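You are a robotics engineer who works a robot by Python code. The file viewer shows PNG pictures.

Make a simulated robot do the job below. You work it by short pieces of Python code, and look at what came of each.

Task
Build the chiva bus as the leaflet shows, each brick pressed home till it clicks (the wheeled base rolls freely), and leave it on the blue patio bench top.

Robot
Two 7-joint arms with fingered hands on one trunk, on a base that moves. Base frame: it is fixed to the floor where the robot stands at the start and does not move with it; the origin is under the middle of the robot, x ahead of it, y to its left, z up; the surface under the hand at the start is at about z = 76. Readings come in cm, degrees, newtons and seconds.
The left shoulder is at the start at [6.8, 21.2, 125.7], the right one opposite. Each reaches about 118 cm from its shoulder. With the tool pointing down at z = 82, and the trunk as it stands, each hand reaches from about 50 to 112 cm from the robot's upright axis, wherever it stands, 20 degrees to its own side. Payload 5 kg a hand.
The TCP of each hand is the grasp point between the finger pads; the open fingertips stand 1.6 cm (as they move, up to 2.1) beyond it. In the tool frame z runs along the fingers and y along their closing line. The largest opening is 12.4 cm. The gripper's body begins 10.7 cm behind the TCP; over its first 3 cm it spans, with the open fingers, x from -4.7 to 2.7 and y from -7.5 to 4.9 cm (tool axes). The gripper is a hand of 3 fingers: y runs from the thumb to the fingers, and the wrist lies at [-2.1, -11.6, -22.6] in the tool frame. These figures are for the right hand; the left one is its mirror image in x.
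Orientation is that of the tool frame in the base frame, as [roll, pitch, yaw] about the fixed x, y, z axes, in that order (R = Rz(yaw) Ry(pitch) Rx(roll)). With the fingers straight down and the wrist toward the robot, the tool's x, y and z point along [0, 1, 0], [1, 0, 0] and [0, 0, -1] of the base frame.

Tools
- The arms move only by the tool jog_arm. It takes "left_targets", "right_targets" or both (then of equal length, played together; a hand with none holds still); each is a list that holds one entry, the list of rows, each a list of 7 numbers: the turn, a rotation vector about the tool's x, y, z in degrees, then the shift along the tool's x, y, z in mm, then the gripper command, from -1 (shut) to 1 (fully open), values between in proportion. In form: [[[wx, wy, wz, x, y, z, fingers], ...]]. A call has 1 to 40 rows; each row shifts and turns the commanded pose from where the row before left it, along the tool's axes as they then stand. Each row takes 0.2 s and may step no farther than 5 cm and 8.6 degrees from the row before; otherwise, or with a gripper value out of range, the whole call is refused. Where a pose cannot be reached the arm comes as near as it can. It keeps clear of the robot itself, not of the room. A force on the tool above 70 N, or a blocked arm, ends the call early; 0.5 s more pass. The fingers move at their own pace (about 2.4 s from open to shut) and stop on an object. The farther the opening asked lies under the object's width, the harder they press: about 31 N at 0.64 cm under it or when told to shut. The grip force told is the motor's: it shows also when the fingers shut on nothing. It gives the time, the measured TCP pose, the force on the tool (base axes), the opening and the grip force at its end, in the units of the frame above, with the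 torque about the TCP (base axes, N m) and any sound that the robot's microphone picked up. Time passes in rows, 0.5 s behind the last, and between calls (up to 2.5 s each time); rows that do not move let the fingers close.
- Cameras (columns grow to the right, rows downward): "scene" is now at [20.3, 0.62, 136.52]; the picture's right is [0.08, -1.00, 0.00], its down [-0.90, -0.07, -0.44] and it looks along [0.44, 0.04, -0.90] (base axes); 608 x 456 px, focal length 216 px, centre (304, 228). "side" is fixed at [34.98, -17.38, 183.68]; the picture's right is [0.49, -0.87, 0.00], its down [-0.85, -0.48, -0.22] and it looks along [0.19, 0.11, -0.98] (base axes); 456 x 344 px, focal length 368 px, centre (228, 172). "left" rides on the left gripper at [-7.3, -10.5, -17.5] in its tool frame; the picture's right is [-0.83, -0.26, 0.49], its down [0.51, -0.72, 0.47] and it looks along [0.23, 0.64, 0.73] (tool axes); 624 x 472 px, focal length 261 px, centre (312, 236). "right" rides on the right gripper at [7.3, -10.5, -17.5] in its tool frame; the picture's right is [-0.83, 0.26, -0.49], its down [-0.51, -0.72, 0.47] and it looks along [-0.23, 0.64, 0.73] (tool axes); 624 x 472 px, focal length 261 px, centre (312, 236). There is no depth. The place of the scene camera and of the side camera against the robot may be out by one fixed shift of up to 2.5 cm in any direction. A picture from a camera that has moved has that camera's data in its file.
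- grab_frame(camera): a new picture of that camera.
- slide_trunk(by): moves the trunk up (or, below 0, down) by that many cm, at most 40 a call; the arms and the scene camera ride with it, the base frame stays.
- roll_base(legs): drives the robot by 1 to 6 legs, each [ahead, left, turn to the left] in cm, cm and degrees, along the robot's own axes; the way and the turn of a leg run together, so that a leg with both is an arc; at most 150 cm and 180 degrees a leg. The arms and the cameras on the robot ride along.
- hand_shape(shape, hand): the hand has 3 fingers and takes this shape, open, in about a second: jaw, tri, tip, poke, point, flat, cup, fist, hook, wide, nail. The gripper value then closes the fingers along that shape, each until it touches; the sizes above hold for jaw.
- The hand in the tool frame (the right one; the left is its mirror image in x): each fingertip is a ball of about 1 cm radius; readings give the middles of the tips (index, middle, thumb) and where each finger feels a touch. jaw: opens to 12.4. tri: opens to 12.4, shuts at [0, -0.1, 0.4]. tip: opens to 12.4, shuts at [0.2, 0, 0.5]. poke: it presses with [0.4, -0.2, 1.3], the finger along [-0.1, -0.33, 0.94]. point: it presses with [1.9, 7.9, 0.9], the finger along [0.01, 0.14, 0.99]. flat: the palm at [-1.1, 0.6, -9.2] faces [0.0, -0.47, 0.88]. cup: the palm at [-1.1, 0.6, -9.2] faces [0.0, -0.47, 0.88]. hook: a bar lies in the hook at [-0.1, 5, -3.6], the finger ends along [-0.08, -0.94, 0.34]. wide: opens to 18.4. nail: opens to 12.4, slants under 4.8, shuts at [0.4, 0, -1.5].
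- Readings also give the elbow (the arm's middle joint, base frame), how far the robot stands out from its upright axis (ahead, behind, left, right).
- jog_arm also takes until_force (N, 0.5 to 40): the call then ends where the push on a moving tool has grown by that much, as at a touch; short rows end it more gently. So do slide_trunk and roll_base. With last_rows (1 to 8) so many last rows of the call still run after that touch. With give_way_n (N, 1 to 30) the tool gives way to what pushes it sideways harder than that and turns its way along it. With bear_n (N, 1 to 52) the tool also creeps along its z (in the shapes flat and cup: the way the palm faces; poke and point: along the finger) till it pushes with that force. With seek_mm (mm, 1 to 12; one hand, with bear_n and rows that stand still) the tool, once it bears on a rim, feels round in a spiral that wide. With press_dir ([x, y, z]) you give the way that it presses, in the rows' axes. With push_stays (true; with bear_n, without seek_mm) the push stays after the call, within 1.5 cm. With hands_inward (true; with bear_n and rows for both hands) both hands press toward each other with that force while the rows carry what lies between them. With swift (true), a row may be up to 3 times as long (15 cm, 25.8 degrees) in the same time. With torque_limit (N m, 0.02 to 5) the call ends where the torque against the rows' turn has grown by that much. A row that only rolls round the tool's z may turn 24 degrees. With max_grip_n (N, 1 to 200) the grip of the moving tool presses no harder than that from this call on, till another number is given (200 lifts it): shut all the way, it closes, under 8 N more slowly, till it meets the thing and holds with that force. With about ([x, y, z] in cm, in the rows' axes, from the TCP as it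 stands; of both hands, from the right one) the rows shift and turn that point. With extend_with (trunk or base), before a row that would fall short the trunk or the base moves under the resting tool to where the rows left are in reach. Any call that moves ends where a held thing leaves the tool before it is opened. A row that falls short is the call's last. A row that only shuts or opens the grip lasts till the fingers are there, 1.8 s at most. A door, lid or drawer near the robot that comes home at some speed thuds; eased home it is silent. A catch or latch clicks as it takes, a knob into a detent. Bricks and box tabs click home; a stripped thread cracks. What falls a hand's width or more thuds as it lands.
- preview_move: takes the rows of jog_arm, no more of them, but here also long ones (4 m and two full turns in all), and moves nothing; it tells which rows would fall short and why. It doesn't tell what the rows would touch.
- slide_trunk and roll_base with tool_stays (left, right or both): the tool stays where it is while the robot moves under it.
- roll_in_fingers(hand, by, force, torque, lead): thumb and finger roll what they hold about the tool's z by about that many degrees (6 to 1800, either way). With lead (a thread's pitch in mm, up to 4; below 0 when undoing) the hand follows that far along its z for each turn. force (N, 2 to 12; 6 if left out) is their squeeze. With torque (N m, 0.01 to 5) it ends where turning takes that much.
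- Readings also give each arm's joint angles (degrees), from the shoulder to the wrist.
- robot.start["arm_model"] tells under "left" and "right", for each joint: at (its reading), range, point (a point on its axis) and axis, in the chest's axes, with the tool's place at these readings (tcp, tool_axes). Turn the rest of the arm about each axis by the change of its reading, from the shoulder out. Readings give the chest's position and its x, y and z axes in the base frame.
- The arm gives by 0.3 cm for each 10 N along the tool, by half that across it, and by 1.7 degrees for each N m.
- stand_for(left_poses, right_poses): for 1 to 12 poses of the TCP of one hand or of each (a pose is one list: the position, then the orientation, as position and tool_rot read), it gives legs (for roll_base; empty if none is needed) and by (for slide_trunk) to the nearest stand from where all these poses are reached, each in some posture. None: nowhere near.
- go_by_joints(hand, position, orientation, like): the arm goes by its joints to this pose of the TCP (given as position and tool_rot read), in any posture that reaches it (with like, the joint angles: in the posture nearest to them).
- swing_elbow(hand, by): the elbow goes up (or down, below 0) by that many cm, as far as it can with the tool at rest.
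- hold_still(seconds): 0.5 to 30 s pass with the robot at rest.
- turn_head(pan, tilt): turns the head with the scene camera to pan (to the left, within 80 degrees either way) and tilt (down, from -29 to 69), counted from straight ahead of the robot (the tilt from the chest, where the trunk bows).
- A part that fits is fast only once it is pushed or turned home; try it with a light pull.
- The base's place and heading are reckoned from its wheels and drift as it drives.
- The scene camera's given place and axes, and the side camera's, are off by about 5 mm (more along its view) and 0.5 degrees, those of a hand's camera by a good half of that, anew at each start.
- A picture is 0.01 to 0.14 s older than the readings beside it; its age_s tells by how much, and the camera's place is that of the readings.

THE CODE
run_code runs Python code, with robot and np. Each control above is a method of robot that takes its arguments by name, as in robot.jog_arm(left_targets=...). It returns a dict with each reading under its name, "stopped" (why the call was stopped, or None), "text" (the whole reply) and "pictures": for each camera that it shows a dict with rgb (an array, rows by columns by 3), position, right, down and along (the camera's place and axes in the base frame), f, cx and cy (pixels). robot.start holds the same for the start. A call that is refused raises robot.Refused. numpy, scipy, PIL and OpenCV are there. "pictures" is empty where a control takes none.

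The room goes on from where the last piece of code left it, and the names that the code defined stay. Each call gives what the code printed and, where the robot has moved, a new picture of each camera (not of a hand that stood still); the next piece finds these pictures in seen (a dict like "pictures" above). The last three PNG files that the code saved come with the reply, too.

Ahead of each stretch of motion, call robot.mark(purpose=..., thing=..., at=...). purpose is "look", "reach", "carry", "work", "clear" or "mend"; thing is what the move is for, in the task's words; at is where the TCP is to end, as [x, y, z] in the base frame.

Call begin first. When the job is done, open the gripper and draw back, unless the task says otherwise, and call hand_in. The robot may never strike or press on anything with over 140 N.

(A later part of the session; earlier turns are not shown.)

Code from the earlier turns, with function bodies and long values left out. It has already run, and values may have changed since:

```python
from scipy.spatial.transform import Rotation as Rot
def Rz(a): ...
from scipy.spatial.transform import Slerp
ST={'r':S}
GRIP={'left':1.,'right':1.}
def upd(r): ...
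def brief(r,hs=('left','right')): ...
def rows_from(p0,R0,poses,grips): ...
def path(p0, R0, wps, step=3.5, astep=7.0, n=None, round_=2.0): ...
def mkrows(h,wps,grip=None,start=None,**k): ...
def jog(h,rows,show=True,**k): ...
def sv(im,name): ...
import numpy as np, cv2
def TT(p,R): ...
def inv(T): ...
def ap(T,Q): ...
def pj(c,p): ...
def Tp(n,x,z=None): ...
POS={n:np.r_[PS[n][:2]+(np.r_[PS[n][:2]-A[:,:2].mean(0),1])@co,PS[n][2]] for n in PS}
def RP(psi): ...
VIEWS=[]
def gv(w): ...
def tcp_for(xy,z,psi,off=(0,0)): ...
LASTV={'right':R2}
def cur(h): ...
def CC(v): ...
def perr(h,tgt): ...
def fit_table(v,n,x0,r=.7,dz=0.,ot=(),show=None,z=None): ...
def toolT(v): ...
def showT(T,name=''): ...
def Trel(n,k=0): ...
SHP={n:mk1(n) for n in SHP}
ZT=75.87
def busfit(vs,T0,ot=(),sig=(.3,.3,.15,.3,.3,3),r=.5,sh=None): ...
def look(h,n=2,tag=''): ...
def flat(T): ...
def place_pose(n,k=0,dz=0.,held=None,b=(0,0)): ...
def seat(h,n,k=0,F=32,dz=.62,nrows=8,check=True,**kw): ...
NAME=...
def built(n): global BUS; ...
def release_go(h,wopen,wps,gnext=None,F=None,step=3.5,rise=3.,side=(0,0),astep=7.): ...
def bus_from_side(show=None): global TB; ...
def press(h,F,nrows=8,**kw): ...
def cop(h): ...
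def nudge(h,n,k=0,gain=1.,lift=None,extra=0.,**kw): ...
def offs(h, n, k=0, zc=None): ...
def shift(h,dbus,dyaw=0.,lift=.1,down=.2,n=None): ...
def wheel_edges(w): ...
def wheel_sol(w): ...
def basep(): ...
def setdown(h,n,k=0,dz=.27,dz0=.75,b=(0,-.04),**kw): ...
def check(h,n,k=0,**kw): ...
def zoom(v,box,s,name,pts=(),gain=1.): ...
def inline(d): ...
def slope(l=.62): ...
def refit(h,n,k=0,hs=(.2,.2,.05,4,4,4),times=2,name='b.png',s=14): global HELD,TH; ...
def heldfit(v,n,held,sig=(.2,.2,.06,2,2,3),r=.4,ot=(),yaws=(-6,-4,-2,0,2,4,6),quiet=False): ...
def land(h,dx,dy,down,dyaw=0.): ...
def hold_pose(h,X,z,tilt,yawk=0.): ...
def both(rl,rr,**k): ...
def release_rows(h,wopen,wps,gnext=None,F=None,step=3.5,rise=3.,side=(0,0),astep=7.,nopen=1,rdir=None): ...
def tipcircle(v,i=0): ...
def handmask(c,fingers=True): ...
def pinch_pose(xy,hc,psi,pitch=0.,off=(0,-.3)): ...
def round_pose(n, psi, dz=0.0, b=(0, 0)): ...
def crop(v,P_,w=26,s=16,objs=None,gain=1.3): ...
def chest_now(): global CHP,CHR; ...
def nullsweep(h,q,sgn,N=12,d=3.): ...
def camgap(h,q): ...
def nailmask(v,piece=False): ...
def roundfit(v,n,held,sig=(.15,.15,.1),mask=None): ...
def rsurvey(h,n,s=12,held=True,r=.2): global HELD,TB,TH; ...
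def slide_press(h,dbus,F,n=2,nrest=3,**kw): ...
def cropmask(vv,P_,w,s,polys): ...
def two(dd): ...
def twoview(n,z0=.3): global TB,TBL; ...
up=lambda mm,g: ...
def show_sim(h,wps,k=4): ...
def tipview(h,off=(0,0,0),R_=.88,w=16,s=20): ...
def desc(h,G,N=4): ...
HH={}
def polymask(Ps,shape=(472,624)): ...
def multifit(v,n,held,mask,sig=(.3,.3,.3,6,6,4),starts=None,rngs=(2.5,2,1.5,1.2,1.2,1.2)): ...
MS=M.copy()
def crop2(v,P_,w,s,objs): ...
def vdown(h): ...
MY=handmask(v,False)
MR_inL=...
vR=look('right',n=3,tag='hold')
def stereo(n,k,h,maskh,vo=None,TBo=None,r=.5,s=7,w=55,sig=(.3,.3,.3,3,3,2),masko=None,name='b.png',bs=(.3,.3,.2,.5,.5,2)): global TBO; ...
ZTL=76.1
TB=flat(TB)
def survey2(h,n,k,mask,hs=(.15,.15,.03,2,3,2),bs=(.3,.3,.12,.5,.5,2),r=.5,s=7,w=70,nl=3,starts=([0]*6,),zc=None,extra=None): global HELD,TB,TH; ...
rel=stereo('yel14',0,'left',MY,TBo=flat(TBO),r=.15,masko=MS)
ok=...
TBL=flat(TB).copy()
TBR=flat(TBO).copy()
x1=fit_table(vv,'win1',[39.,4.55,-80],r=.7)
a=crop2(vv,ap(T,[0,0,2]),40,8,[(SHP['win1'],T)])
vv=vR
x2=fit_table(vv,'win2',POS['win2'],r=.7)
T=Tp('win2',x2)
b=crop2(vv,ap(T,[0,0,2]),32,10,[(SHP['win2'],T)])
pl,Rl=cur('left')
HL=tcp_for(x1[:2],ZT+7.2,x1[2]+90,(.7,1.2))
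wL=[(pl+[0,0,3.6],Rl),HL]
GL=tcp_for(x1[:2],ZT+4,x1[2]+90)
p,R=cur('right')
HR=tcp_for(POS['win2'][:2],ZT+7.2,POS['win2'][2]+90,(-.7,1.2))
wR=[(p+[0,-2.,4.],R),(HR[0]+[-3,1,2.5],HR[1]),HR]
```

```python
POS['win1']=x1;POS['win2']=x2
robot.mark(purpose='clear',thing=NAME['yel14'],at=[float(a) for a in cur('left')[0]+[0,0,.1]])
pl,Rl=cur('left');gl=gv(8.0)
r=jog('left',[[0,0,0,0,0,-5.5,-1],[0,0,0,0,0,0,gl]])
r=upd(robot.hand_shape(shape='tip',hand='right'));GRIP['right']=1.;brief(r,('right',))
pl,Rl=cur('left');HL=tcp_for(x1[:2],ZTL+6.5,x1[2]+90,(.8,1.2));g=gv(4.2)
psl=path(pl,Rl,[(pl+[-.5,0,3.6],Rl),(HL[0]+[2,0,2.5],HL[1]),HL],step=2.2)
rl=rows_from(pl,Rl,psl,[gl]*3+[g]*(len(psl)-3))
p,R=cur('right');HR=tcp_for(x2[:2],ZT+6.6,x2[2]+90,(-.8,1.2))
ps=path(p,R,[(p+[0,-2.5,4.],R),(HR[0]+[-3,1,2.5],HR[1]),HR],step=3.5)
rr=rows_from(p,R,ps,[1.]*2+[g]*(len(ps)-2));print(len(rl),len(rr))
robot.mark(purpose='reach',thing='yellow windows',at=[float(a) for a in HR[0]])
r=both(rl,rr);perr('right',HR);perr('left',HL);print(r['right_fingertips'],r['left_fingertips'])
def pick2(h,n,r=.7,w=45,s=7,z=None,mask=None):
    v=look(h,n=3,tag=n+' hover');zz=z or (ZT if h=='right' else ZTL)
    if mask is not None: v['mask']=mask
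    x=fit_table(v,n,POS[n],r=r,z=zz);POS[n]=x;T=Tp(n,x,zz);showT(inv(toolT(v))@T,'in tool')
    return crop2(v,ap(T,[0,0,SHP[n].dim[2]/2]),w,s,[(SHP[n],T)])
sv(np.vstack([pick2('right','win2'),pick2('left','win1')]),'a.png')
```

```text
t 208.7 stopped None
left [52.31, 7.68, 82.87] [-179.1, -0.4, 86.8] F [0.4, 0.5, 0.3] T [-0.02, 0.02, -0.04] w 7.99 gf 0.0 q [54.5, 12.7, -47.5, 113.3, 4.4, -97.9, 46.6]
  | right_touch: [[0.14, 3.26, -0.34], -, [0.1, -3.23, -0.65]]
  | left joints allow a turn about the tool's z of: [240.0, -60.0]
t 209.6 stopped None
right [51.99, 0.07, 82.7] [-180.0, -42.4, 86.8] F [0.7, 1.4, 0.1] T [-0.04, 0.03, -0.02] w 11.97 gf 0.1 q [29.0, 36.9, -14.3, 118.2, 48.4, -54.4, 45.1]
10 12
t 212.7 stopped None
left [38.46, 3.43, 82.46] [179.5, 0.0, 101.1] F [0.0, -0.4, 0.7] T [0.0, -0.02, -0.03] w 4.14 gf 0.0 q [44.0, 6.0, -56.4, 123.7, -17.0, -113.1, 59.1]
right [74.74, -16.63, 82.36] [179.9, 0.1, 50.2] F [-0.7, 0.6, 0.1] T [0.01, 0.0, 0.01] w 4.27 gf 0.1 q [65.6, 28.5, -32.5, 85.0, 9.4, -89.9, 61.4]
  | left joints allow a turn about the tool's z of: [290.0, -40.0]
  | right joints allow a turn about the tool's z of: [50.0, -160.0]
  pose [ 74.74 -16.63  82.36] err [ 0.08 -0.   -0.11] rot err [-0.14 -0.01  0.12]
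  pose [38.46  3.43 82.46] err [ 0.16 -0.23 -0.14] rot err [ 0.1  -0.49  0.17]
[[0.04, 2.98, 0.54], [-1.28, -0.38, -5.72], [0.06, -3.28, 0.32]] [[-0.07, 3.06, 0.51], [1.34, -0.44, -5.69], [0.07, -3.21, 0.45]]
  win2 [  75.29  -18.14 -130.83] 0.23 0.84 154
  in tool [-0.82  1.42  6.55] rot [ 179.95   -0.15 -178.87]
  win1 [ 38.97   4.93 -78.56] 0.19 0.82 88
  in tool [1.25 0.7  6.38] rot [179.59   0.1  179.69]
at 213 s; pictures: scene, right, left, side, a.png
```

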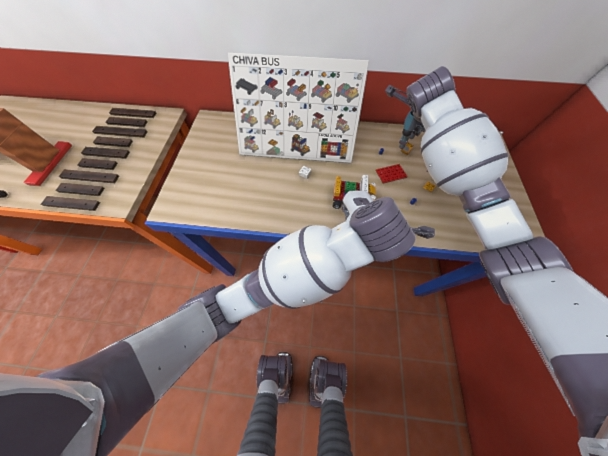

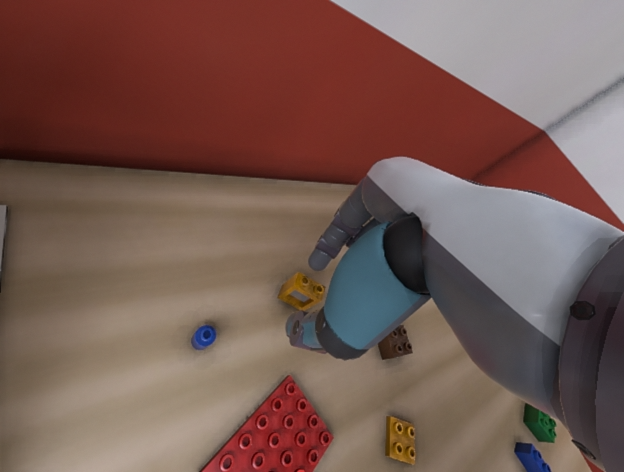

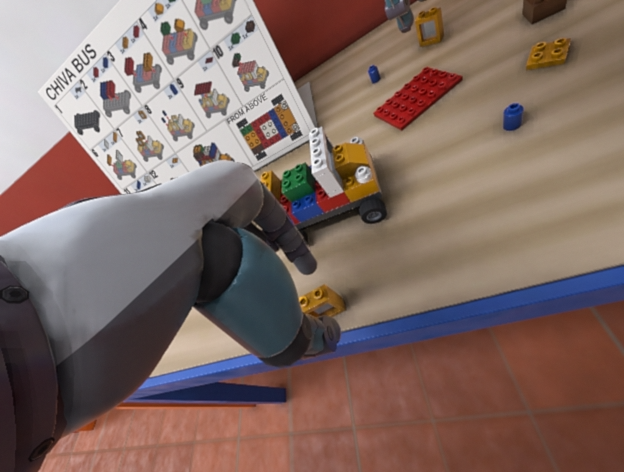

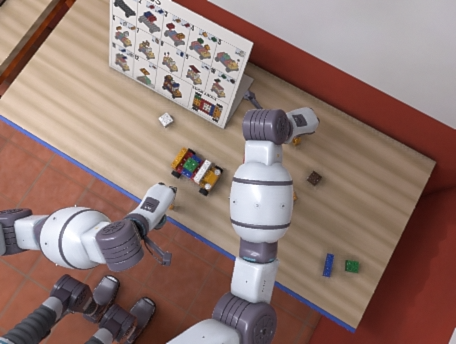

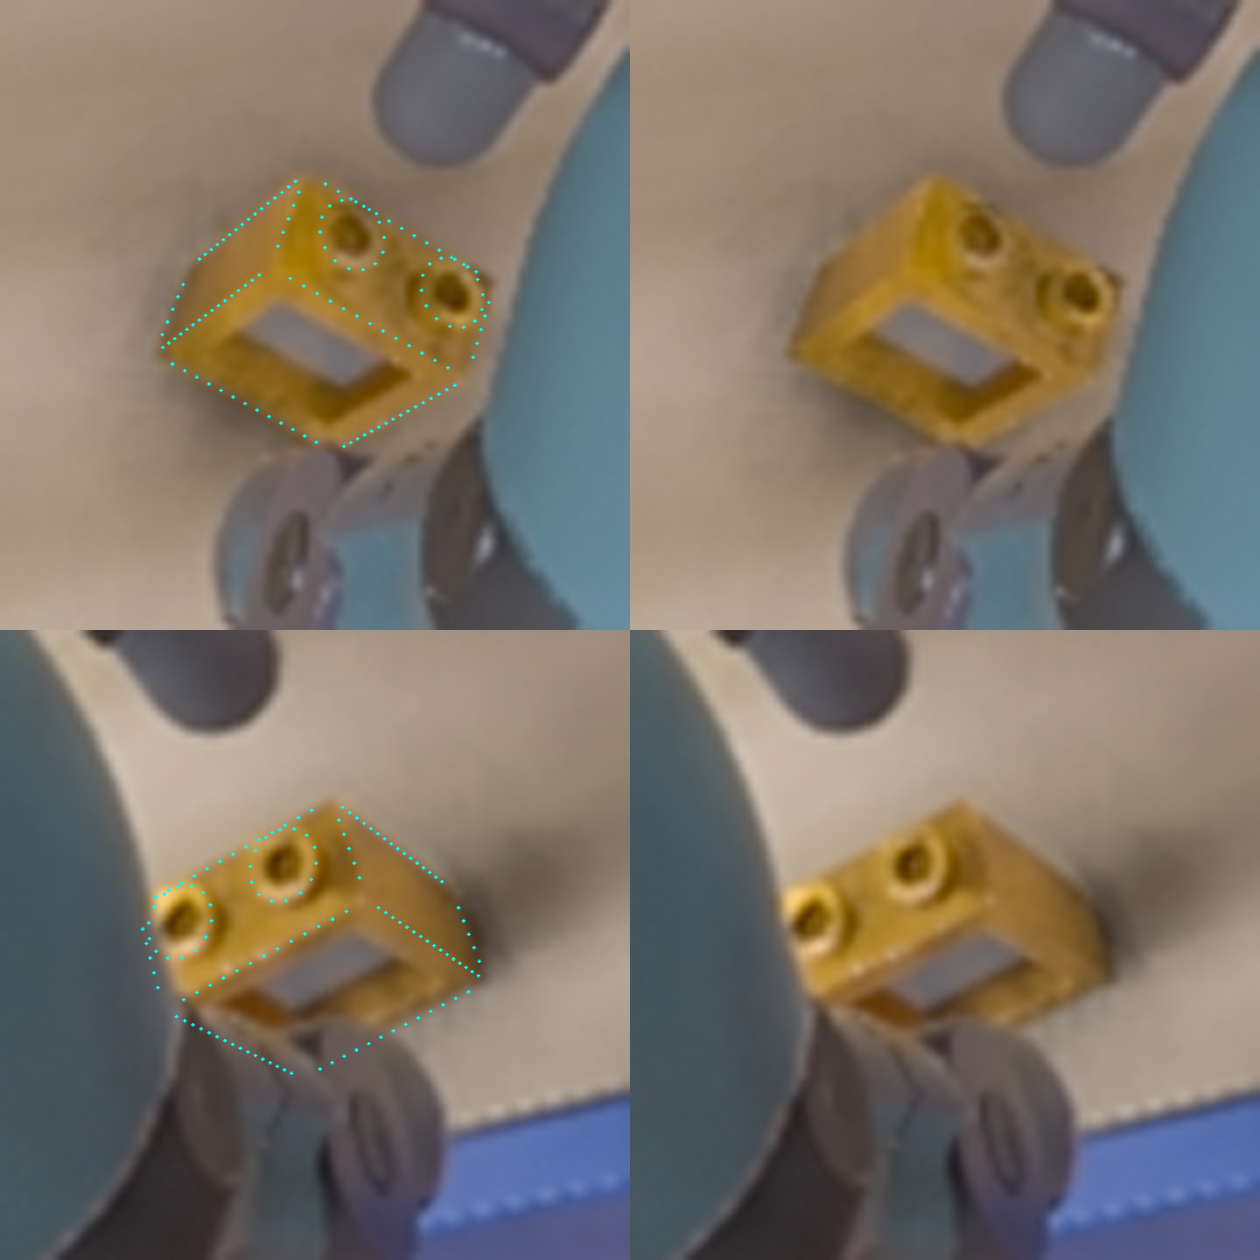

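```python
x1,x2=POS['win1'],POS['win2']
GR=tcp_for(x2[:2],ZT+4.0,x2[2]+90,(-.03,-.3));GL=tcp_for(x1[:2],ZTL+4.0,x1[2]+90,(0.05,-.25))
robot.mark(purpose='reach',thing='yellow windows',at=[float(a) for a in GR[0]])
rr=desc('right',GR)+[[0,0,0,0,0,0,-1]];rl=desc('left',GL)+[[0,0,0,0,0,0,-1]]
r=both(rl,rr,max_grip_n=12);perr('right',GR);perr('left',GL);print(r['right_fingertips'],r['left_fingertips'])
ims=[]
for h,n,z in (('right','win2',ZT),('left','win1',ZTL)):
    v=look(h,n=3,tag=n+' grip');T=Tp(n,POS[n],z);HH[h]=inv(toolT(v))@T;showT(HH[h],'expected in hand')
    ims.append(crop2(v,ap(T,[0,0,2.5]),40,8,[(SHP[n],T)]));print(pj(CC(v),ap(T,[0,0,2.5])))
sv(np.vstack(ims),'a.png')
```

```text
t 215.8 stopped None
left [39.09, 4.8, 80.15] [-179.8, 0.0, 101.5] F [0.3, -0.5, -0.4] T [-0.02, 0.01, 0.01] w 1.37 gf 12.2 q [42.3, 8.0, -55.1, 122.8, -16.4, -110.0, 59.6]
right [75.57, -18.33, 79.94] [179.9, 0.1, 49.3] F [-0.2, 0.7, -0.7] T [-0.03, 0.03, -0.02] w 1.11 gf 11.7 q [65.0, 28.3, -32.1, 81.4, 8.7, -86.6, 61.5]
  | left_touch: [[-0.26, 0.64, 0.52], -, [-0.12, -0.88, 0.3]]
  | right_touch: [[0.19, 0.39, 0.49], -, [0.0, -1.1, 0.28]]
  | left joints allow a turn about the tool's z of: [280.0, -50.0]
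  | right joints allow a turn about the tool's z of: [60.0, -150.0]
  pose [ 75.57 -18.33  79.94] err [ 0.03 -0.01  0.07] rot err [-0.14 -0.01  0.13]
  pose [39.09  4.8  80.15] err [-0.14 -0.13  0.05] rot err [-0.04  0.2   0.06]
[[0.23, 1.07, 0.46], [-1.2, -0.5, -6.27], [-0.13, -1.91, 0.43]] [[-0.28, 1.31, 0.47], [1.3, -0.45, -6.48], [-0.02, -1.69, 0.33]]
  expected in hand [-0.06 -0.41  3.97] rot [ 179.93   -0.11 -179.82]
[304.33 295.44]
  expected in hand [ 0.08 -0.06  4.08] rot [-179.81    0.07 -179.9 ]
[320.75 297.71]
at 216 s; pictures: scene, right, left, side, a.png
```

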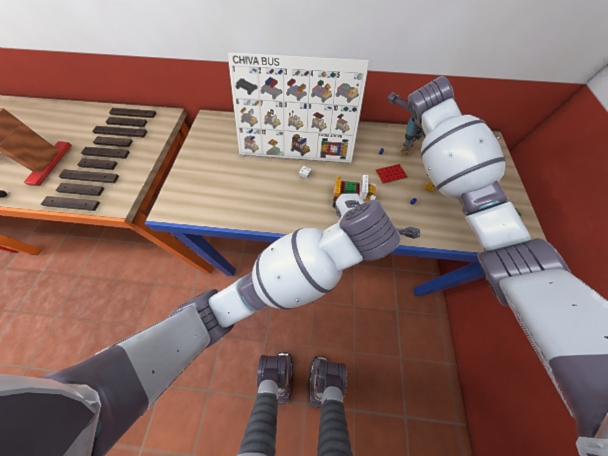

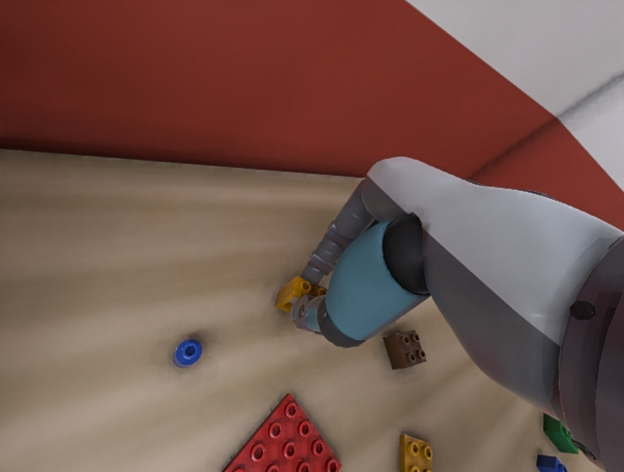

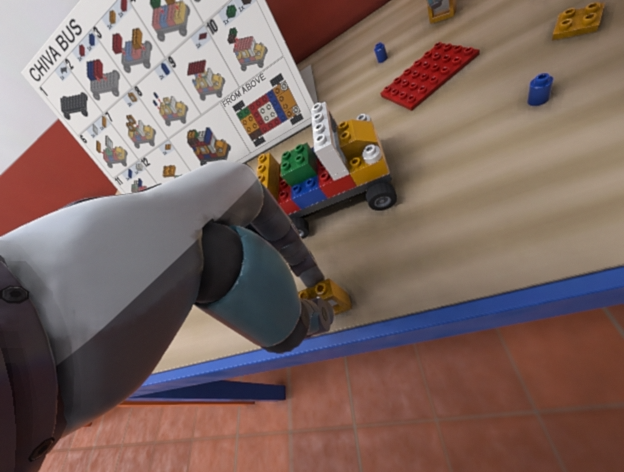

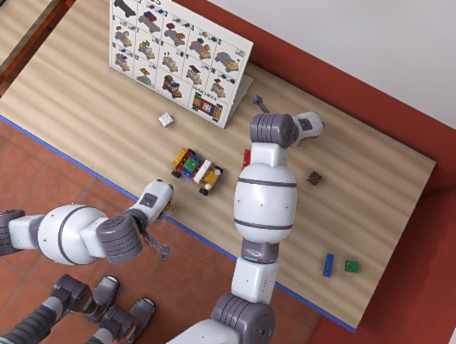

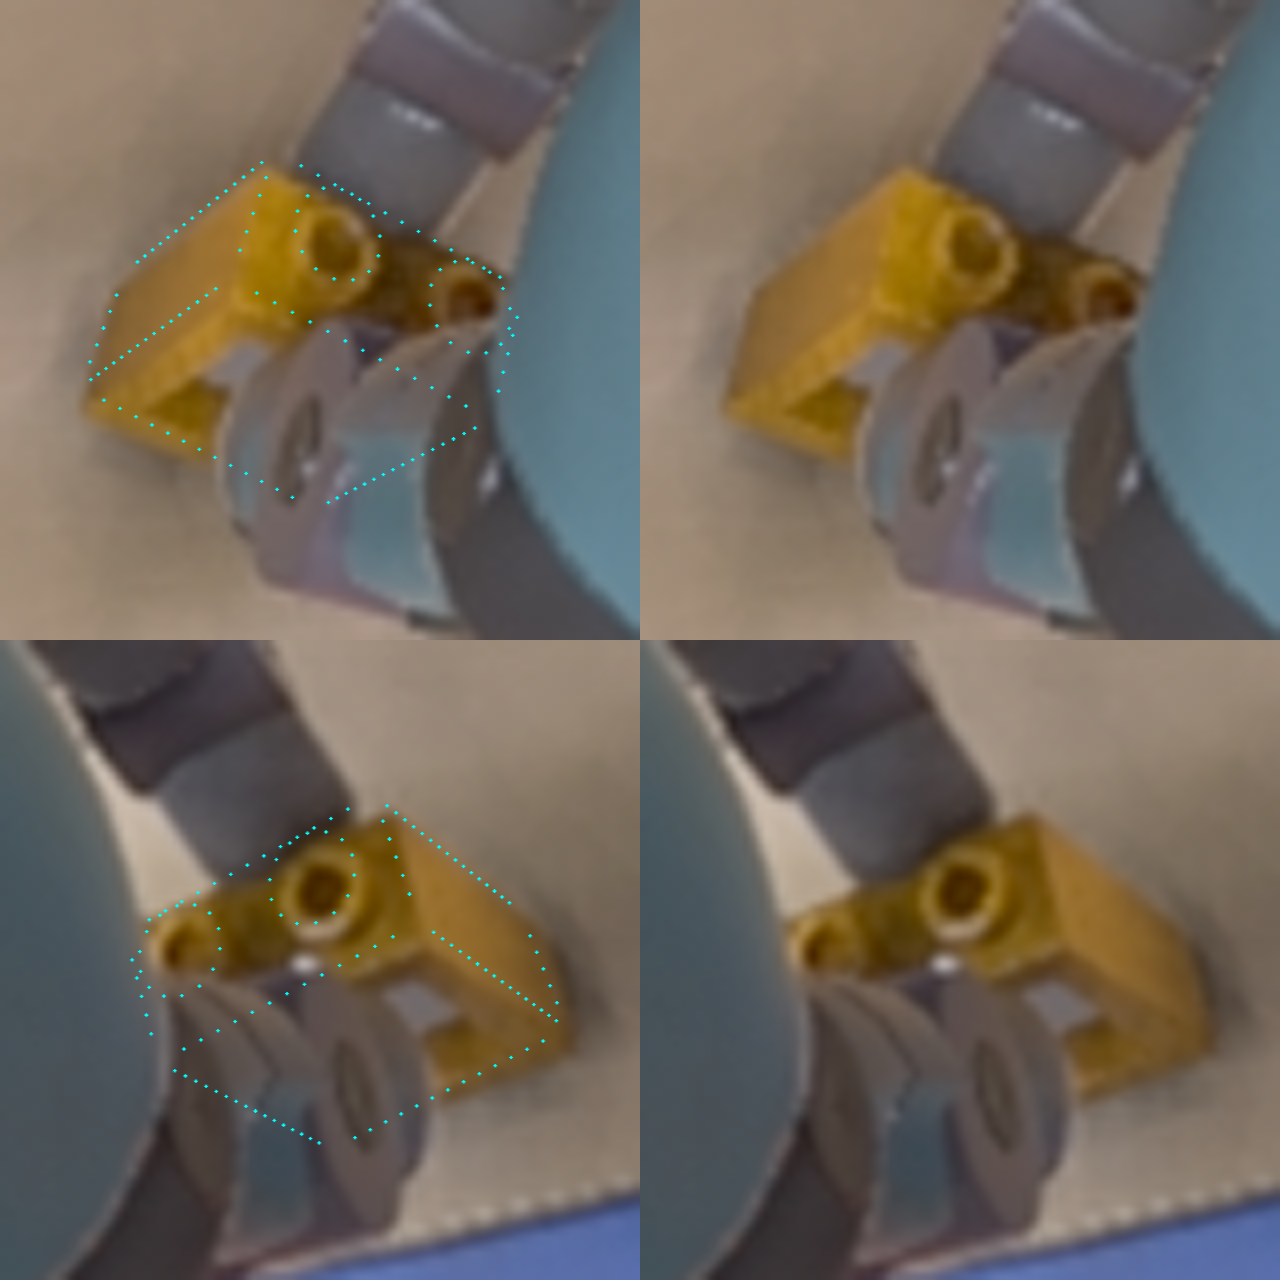

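```python
def offmask(x0,y0,s,polys): return polymask([[(x0+a/s,y0+b/s) for a,b in P] for P in polys])
MW={'right':np.maximum(handmask(LASTV['right'],False)*0,offmask(264,255,8,[[(210,470),(220,400),(255,355),(320,310),(400,320),(440,322),(490,312),(505,260),(540,140),(600,0),(900,0),(900,900),(210,900)]])),
    'left':offmask(280,257,8,[[(0,0),(70,0),(130,200),(162,325),(230,335),(300,315),(350,320),(400,370),(432,420),(440,480),(440,900),(-200,900),(-200,0)]])}
ims=[]
for h,n in (('right','win2'),('left','win1')):
    v=LASTV[h];T=multifit(v,n,HH[h],MW[h],sig=(.3,.3,.05,4,4,6),starts=[[0,dy,0,0,0,a] for dy in (-.15,0,.15) for a in (-10,-5,0,5,10)]);HH[h]=inv(toolT(v))@T
    ims.append(crop2(v,ap(T,[0,0,2.5]),36,9,[(SHP[n],T)]))
sv(np.vstack(ims),'a.png')
```

```text
s 3.7 rms 0.25 inl 0.90 [-0.09 -0.52  3.96] rot [179.37   0.25 173.74]
  s 3.7 rms 0.25 inl 0.90 [-0.09 -0.51  3.97] rot [179.47   0.31 173.66]
  s 3.7 rms 0.25 inl 0.90 [-0.09 -0.5   3.97] rot [179.55   0.36 173.6 ]
  s 3.9 rms 0.23 inl 0.82 [-0.   -0.23  4.08] rot [ 179.47    0.44 -174.42]
  s 3.9 rms 0.23 inl 0.85 [-0.01 -0.24  4.08] rot [ 179.51    0.32 -174.04]
  s 3.9 rms 0.23 inl 0.84 [-0.01 -0.24  4.08] rot [ 179.48    0.36 -174.04]
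at 216 s; pictures: a.png
```

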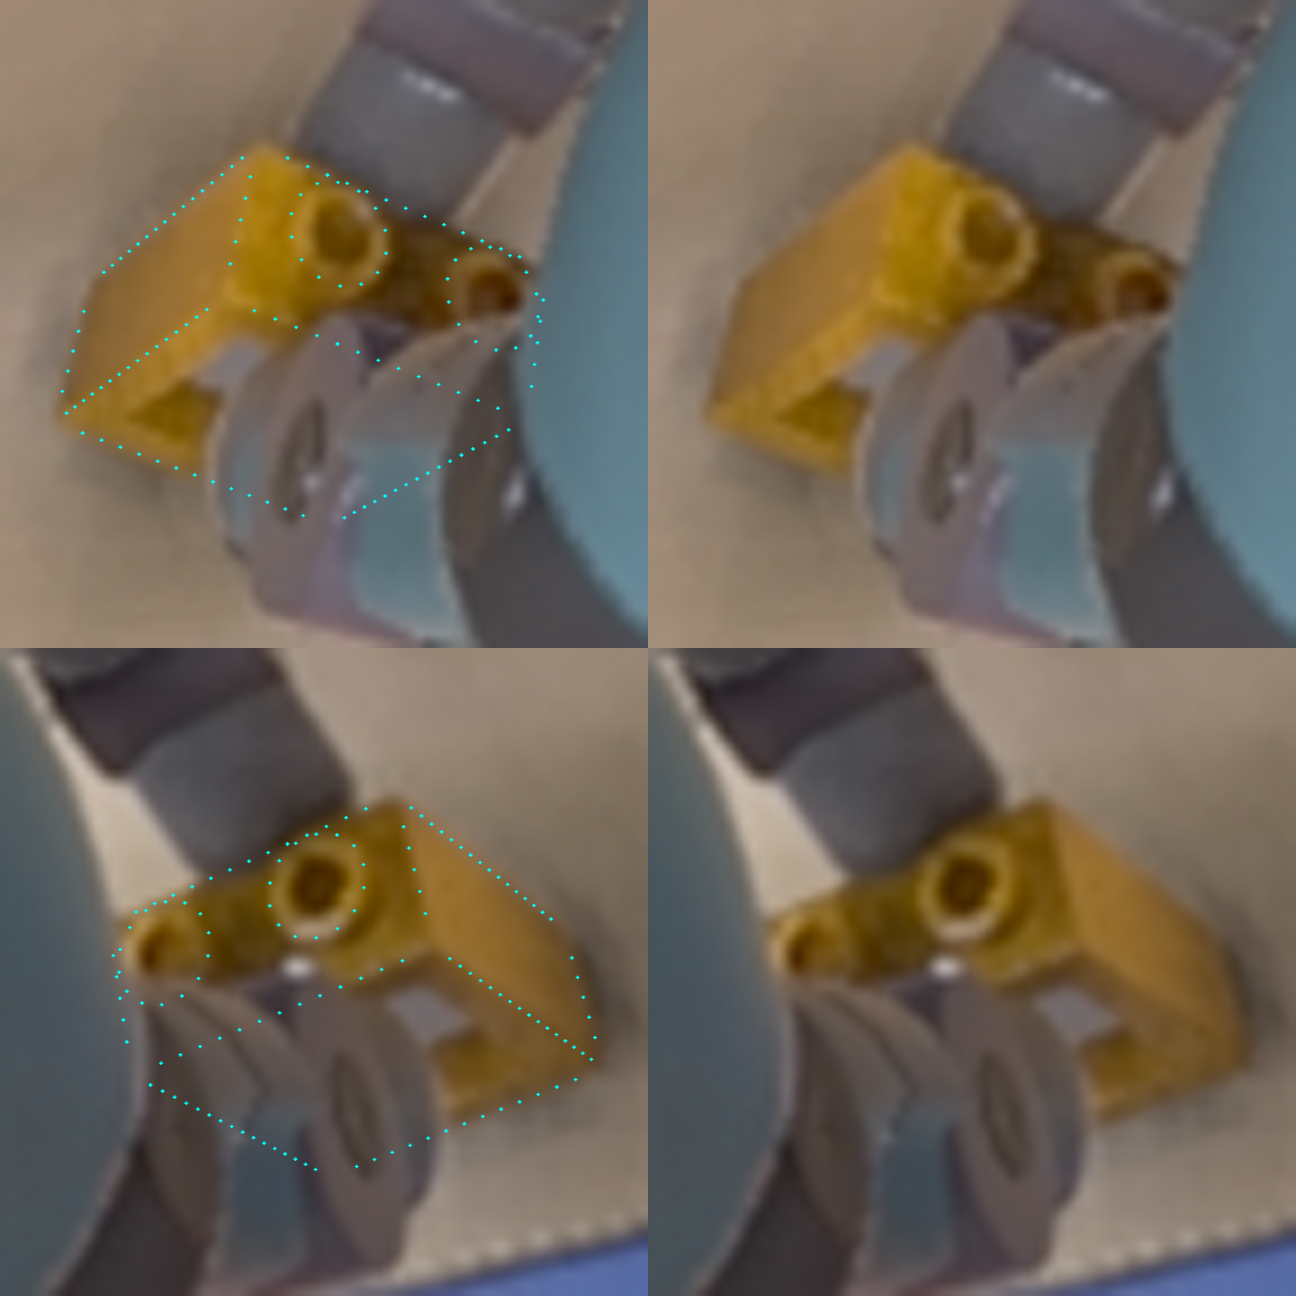

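```python
T_=busfit([LASTV['left']],TBL,r=.5);showT(T_,'bus in left view');showT(TBL)
TB=TBL.copy();TB[2,3]=79.22;HELD=HH['left'];H=place_pose('win1',0,dz=1.05,b=(0,-.55));print(H[0])
pl,Rl=cur('left');wL=[(pl+[.5,0,4.],Rl),(H[0]+[-3,0,.9],H[1]),H]
p,R=cur('right');WR=(np.array([57.,-14.,88.]),RP(0));wR=[(p+[0,0,4.5],R),WR]
rl=mkrows('left',wL,step=2.2);rr=mkrows('right',wR,step=3,astep=6);n=max(len(rl),len(rr));print(len(rl),len(rr))
robot.mark(purpose='carry',thing=NAME['win1'],at=[float(a) for a in H[0]])
r=both(rl,rr);perr('left',H);print(r['right_fingertips'],r['left_fingertips'])
d,yaw=survey2('left','win1',0,MW['left'],s=7,w=60,r=.5,starts=[[0,0,0,a,0,b] for a in (-3,0,3) for b in (-3,0,3)],hs=(.2,.2,.05,3,3,3))
rel=stereo('win1',0,'left',MW['left'],TBo=TBR,r=.4,w=45,s=8)
```

```text
fit6 d [-0.13 -0.06  0.08 -0.35  0.07 -0.17] 0.33 0.79 1421 sd [0.03 0.01 0.02 0.11 0.18 0.13]
  bus in left view [51.83  2.31 79.27] rot [ -0.05  -0.35 -92.99]
   [52.06  2.07 79.19] rot [  0.     0.   -92.82]
[49.39  3.8  86.27]
8 10
t 218.5 stopped None
left [49.6, 3.84, 86.16] [179.4, -0.2, 92.7] F [-0.6, -0.1, -0.7] T [0.0, -0.03, -0.02] w 1.2 gf 11.7 q [52.7, 5.3, -48.0, 115.7, -5.6, -106.1, 48.7]
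right [56.89, -13.73, 88.06] [179.9, -0.1, 89.7] F [0.3, -0.5, -0.1] T [-0.01, -0.05, -0.01] w 1.05 gf 11.6 q [50.0, 48.1, -26.6, 118.4, 33.7, -81.4, 39.0]
  | left_touch: [[-0.24, 0.66, 0.52], -, [-0.13, -0.9, 0.38]]
  | right_touch: [[0.2, 0.42, 0.49], -, [0.15, -1.08, 0.3]]
  | left joints allow a turn about the tool's z of: [240.0, -40.0]
  | right joints allow a turn about the tool's z of: [50.0, -220.0]
  pose [49.6   3.84 86.16] err [ 0.21  0.04 -0.11] rot err [-0.19 -0.04 -0.07]
[[0.23, 1.07, 0.46], [-1.19, -0.29, -7.11], [-0.01, -1.87, 0.26]] [[-0.28, 1.41, 0.51], [1.24, -0.25, -7.12], [-0.02, -1.69, 0.33]]
  s 4.4 rms 0.26 inl 0.81 [-0.14 -0.18  4.08] rot [-179.87    1.41 -173.96]
  s 4.4 rms 0.27 inl 0.84 [-0.13 -0.18  4.07] rot [-179.89    1.12 -174.09]
  s 4.4 rms 0.26 inl 0.86 [-0.13 -0.2   4.07] rot [ 179.97    1.31 -174.65]
  fit6 d [-0.05 -0.09  0.09 -0.5  -0.04 -0.27] 0.32 0.7 1107 sd [0.02 0.01 0.04 0.15 0.17 0.13]
  bus [52.    2.37 79.31] rot [  0.07  -0.49 -93.08]
  piece vs seat (piece axes) [ 0.38 -0.21  0.93] rot [ 0.64 -0.61 -0.21]
  offset [ 0.38 -0.21  0.93] yaw -0.21
  fit6 d [-0.03 -0.05  0.1  -0.02  0.2  -0.17] 0.36 0.66 1397 sd [0.01 0.01 0.03 0.11 0.09 0.07]
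  bus in other view [51.94  2.19 79.06] rot [ -0.2   -0.04 -93.08]
  stereo [ 0.02 -0.05  0.1  -0.02  0.29  0.44] 0.25 0.82 [0.03 0.03 0.06 0.39 0.49 0.79]
  vs seat (piece axes) [ 0.4  -0.26  1.04] rot [ 0.62 -0.31  0.23]
  bus axes offset [ 0.4  -0.26  1.04]
at 218 s; pictures: scene, right, left, side, a.png, b.png
```

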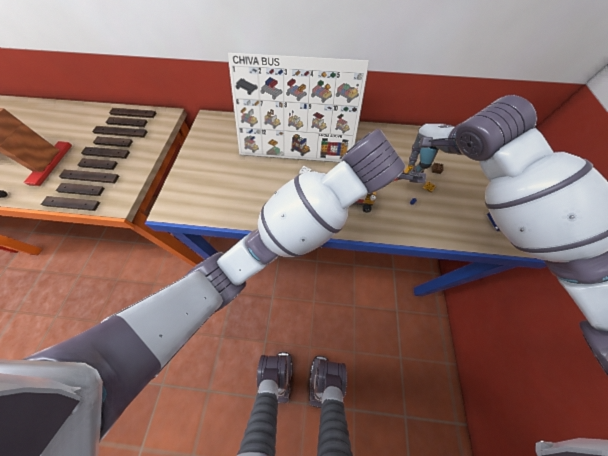

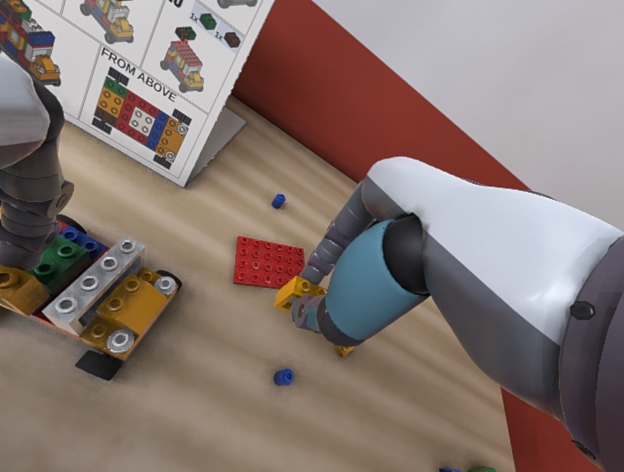

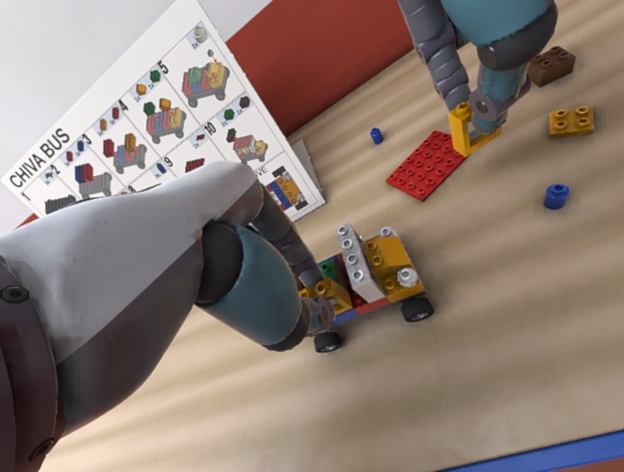

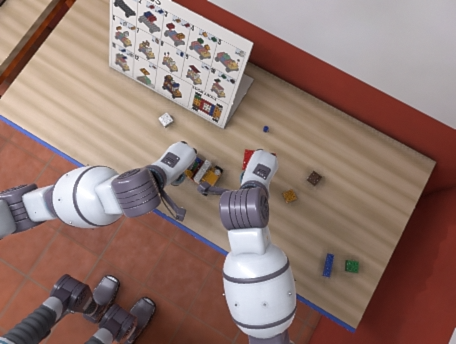

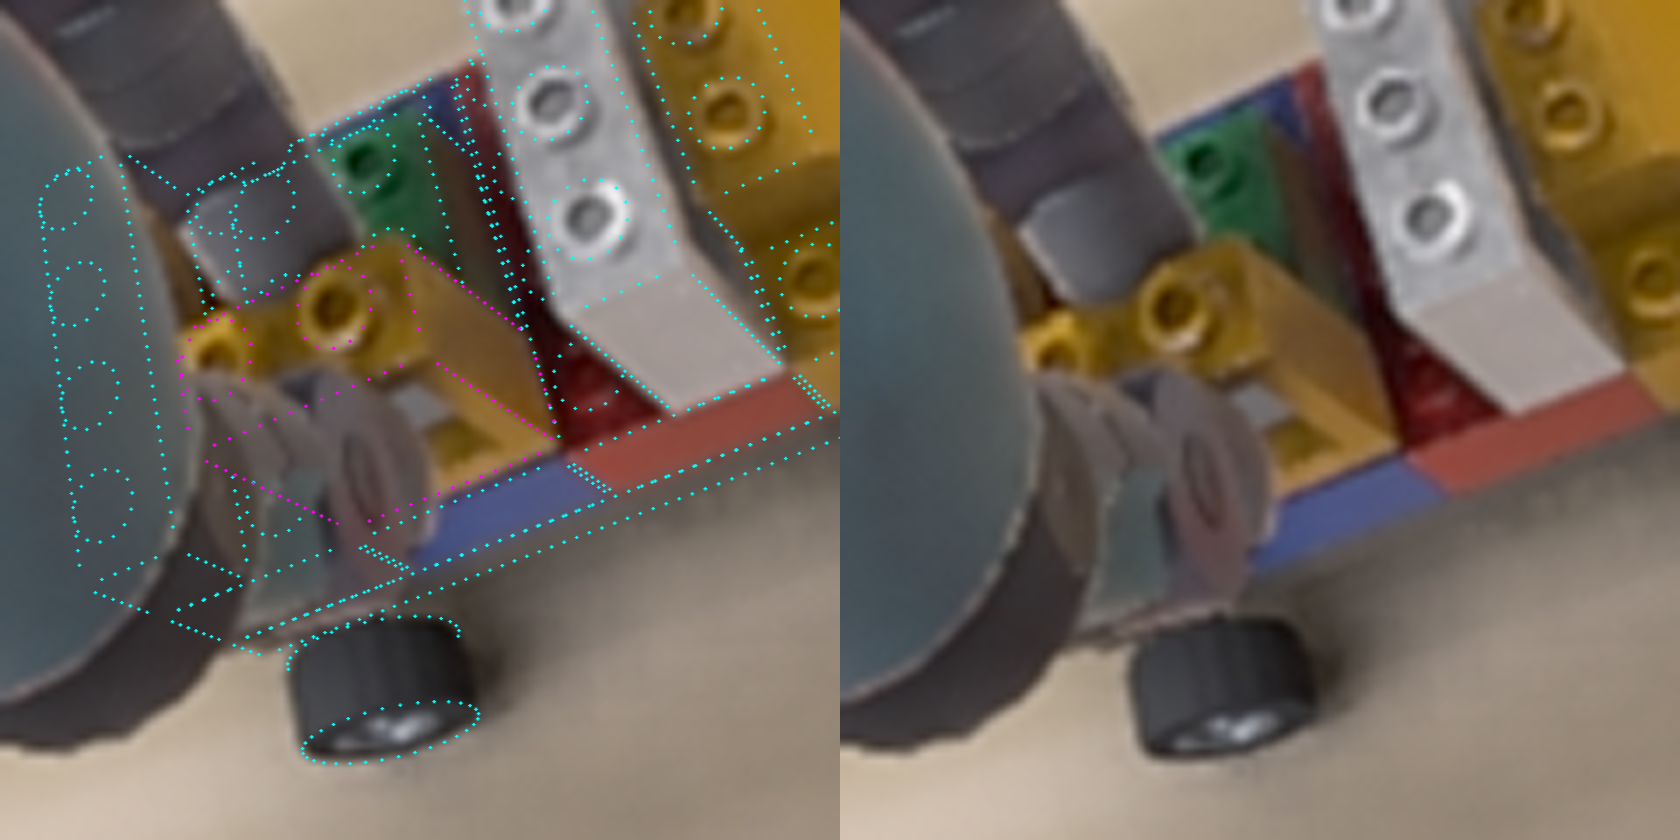

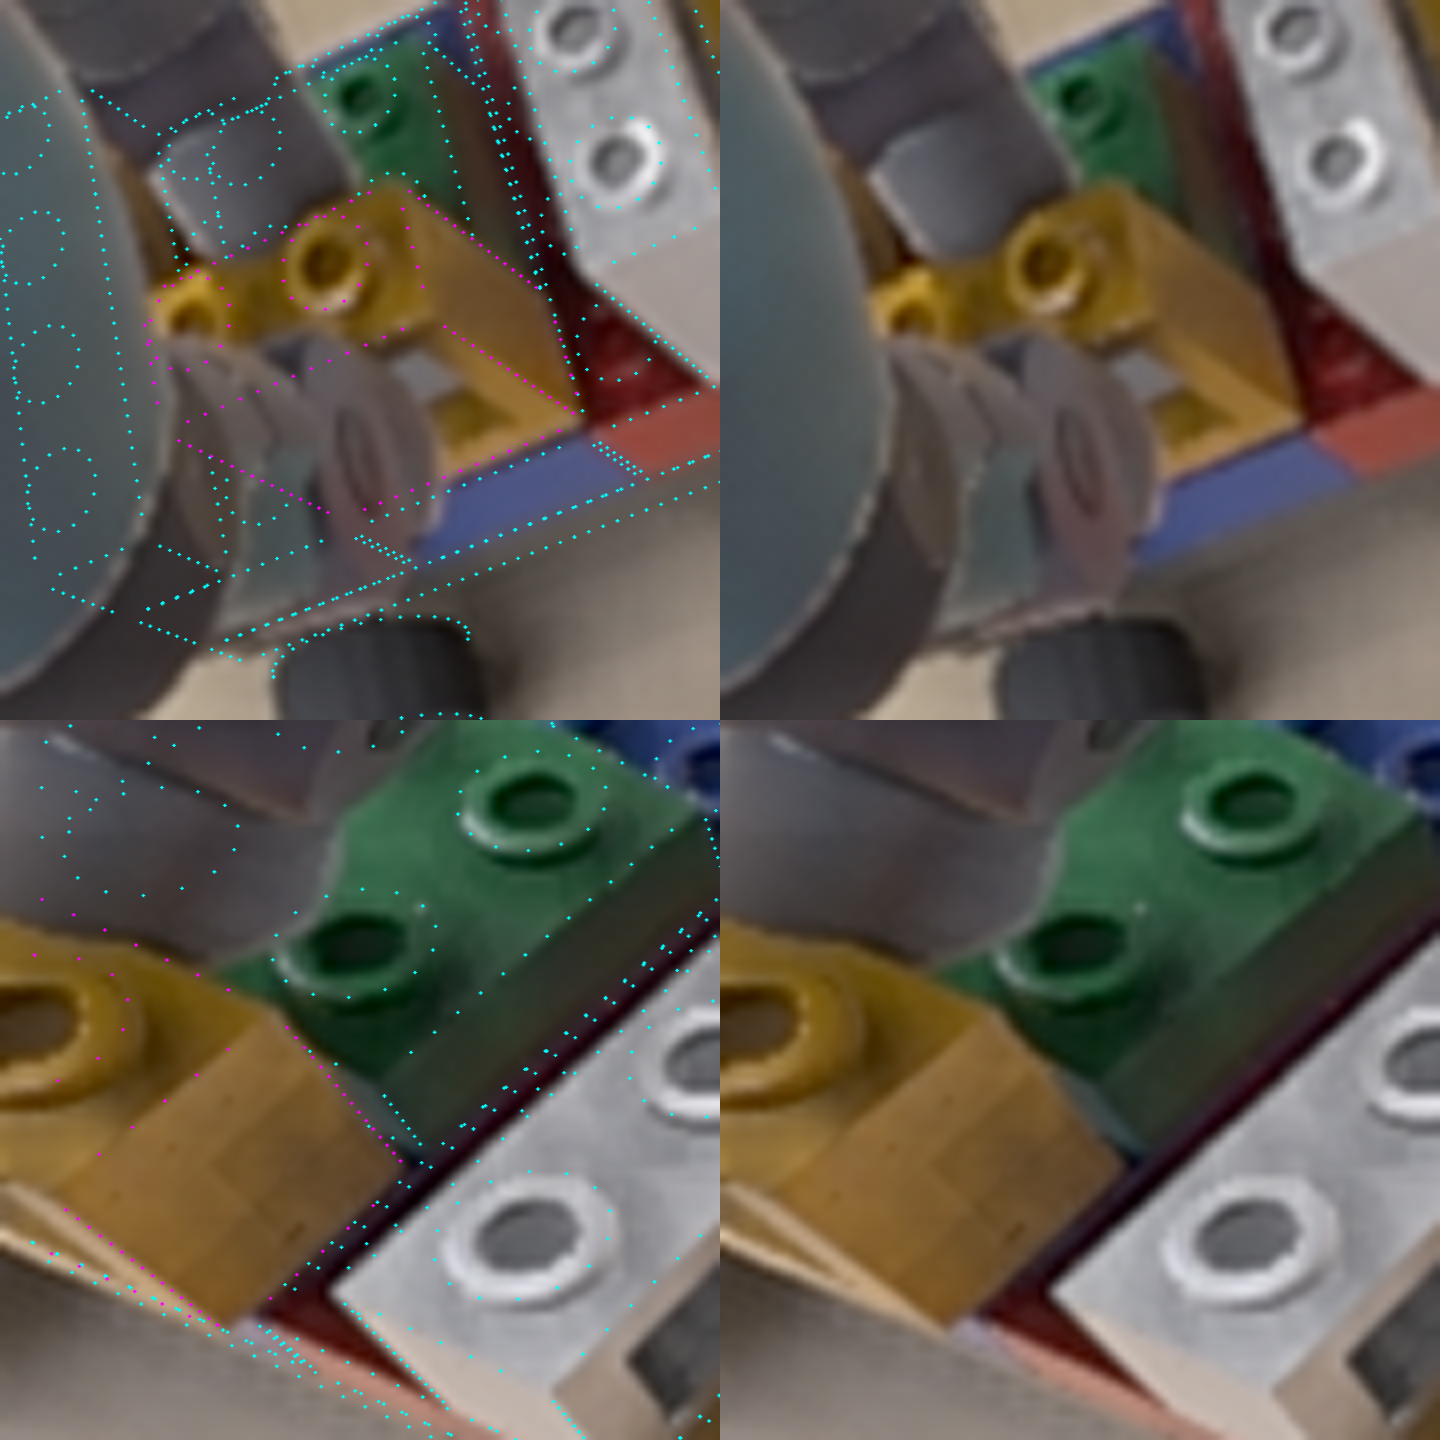

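```python
def relmove(h,n,k,rel,tgt,nrows=3,level=True):
    # move the held piece from rel (pose against its seat) to offset tgt in bus axes
    p,R=cur(h);S=TB@Trel(n,k);Tn=S@rel;Tg=TB@TT(tgt,np.eye(3))@Trel(n,k)
    if not level: Tg[:3,:3]=Rz(-Rot.from_matrix(rel[:3,:3]).as_euler('xyz',degrees=True)[2])@Tn[:3,:3]
    G=Tg@inv(Tn)@TT(p,R);e=G[:3,3]-p;sl=Slerp([0,1],Rot.from_matrix([R,G[:3,:3]]))
    fr={3:((.6,.3),(1,.7),(1,1)),4:((.5,.15),(.9,.45),(1,.75),(1,1))}[nrows]
    return rows_from(p,R,[(p+e*[a,a,b],sl(a).as_matrix()) for a,b in fr],[GRIP[h]]*nrows)
robot.mark(purpose='work',thing=NAME['win1'],at=[float(a) for a in place_pose('win1',0)[0]])
r=jog('left',relmove('left','win1',0,rel,[0,-.05,.58]))
d,yaw=survey2('left','win1',0,MW['left'],s=7,w=60,r=.25,hs=(.1,.1,.03,2,2,2))
rel=stereo('win1',0,'left',MW['left'],TBo=TBO,r=.15,w=45,s=8)
```

```text
t 219.4 stopped None
left [49.77, 4.34, 85.7] [179.9, -0.6, 92.8] F [-0.6, 0.1, 0.8] T [-0.01, -0.04, 0.0] w 1.2 gf 11.9 q [52.7, 5.6, -47.7, 115.2, -5.2, -106.0, 48.3]
  | left_touch: [[-0.15, 0.69, 0.42], -, [-0.12, -0.93, 0.22]]
  | right_touch: [[0.2, 0.35, 0.43], -, [0.04, -1.1, 0.33]]
  | left joints allow a turn about the tool's z of: [250.0, -40.0]
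  s 4.5 rms 0.27 inl 0.87 [-0.15 -0.19  4.07] rot [-179.87    1.52 -174.25]
  fit6 d [ 0.01  0.   -0.04 -0.4  -0.04  0.05] 0.3 0.74 1161 sd [0.02 0.01 0.04 0.14 0.16 0.12]
  bus [51.91  2.36 79.27] rot [  0.06  -0.39 -93.03]
  piece vs seat (piece axes) [-0.14 -0.01  0.46] rot [-0.01 -0.43  0.04]
  offset [-0.14 -0.01  0.46] yaw 0.04
  fit6 d [-0.01 -0.01  0.01  0.02  0.01  0.09] 0.36 0.67 1426 sd [0.01 0.01 0.03 0.11 0.09 0.07]
  bus in other view [51.94  2.19 79.07] rot [ -0.21  -0.02 -92.99]
  stereo [ 0.04 -0.08  0.16  0.05  0.42  0.28] 0.28 0.87 [0.03 0.03 0.06 0.42 0.56 0.81]
  vs seat (piece axes) [-0.11 -0.09  0.62] rot [ 0.05 -0.01  0.31]
  bus axes offset [-0.11 -0.09  0.62]
at 219 s; pictures: scene, left, side, a.png, b.png
```

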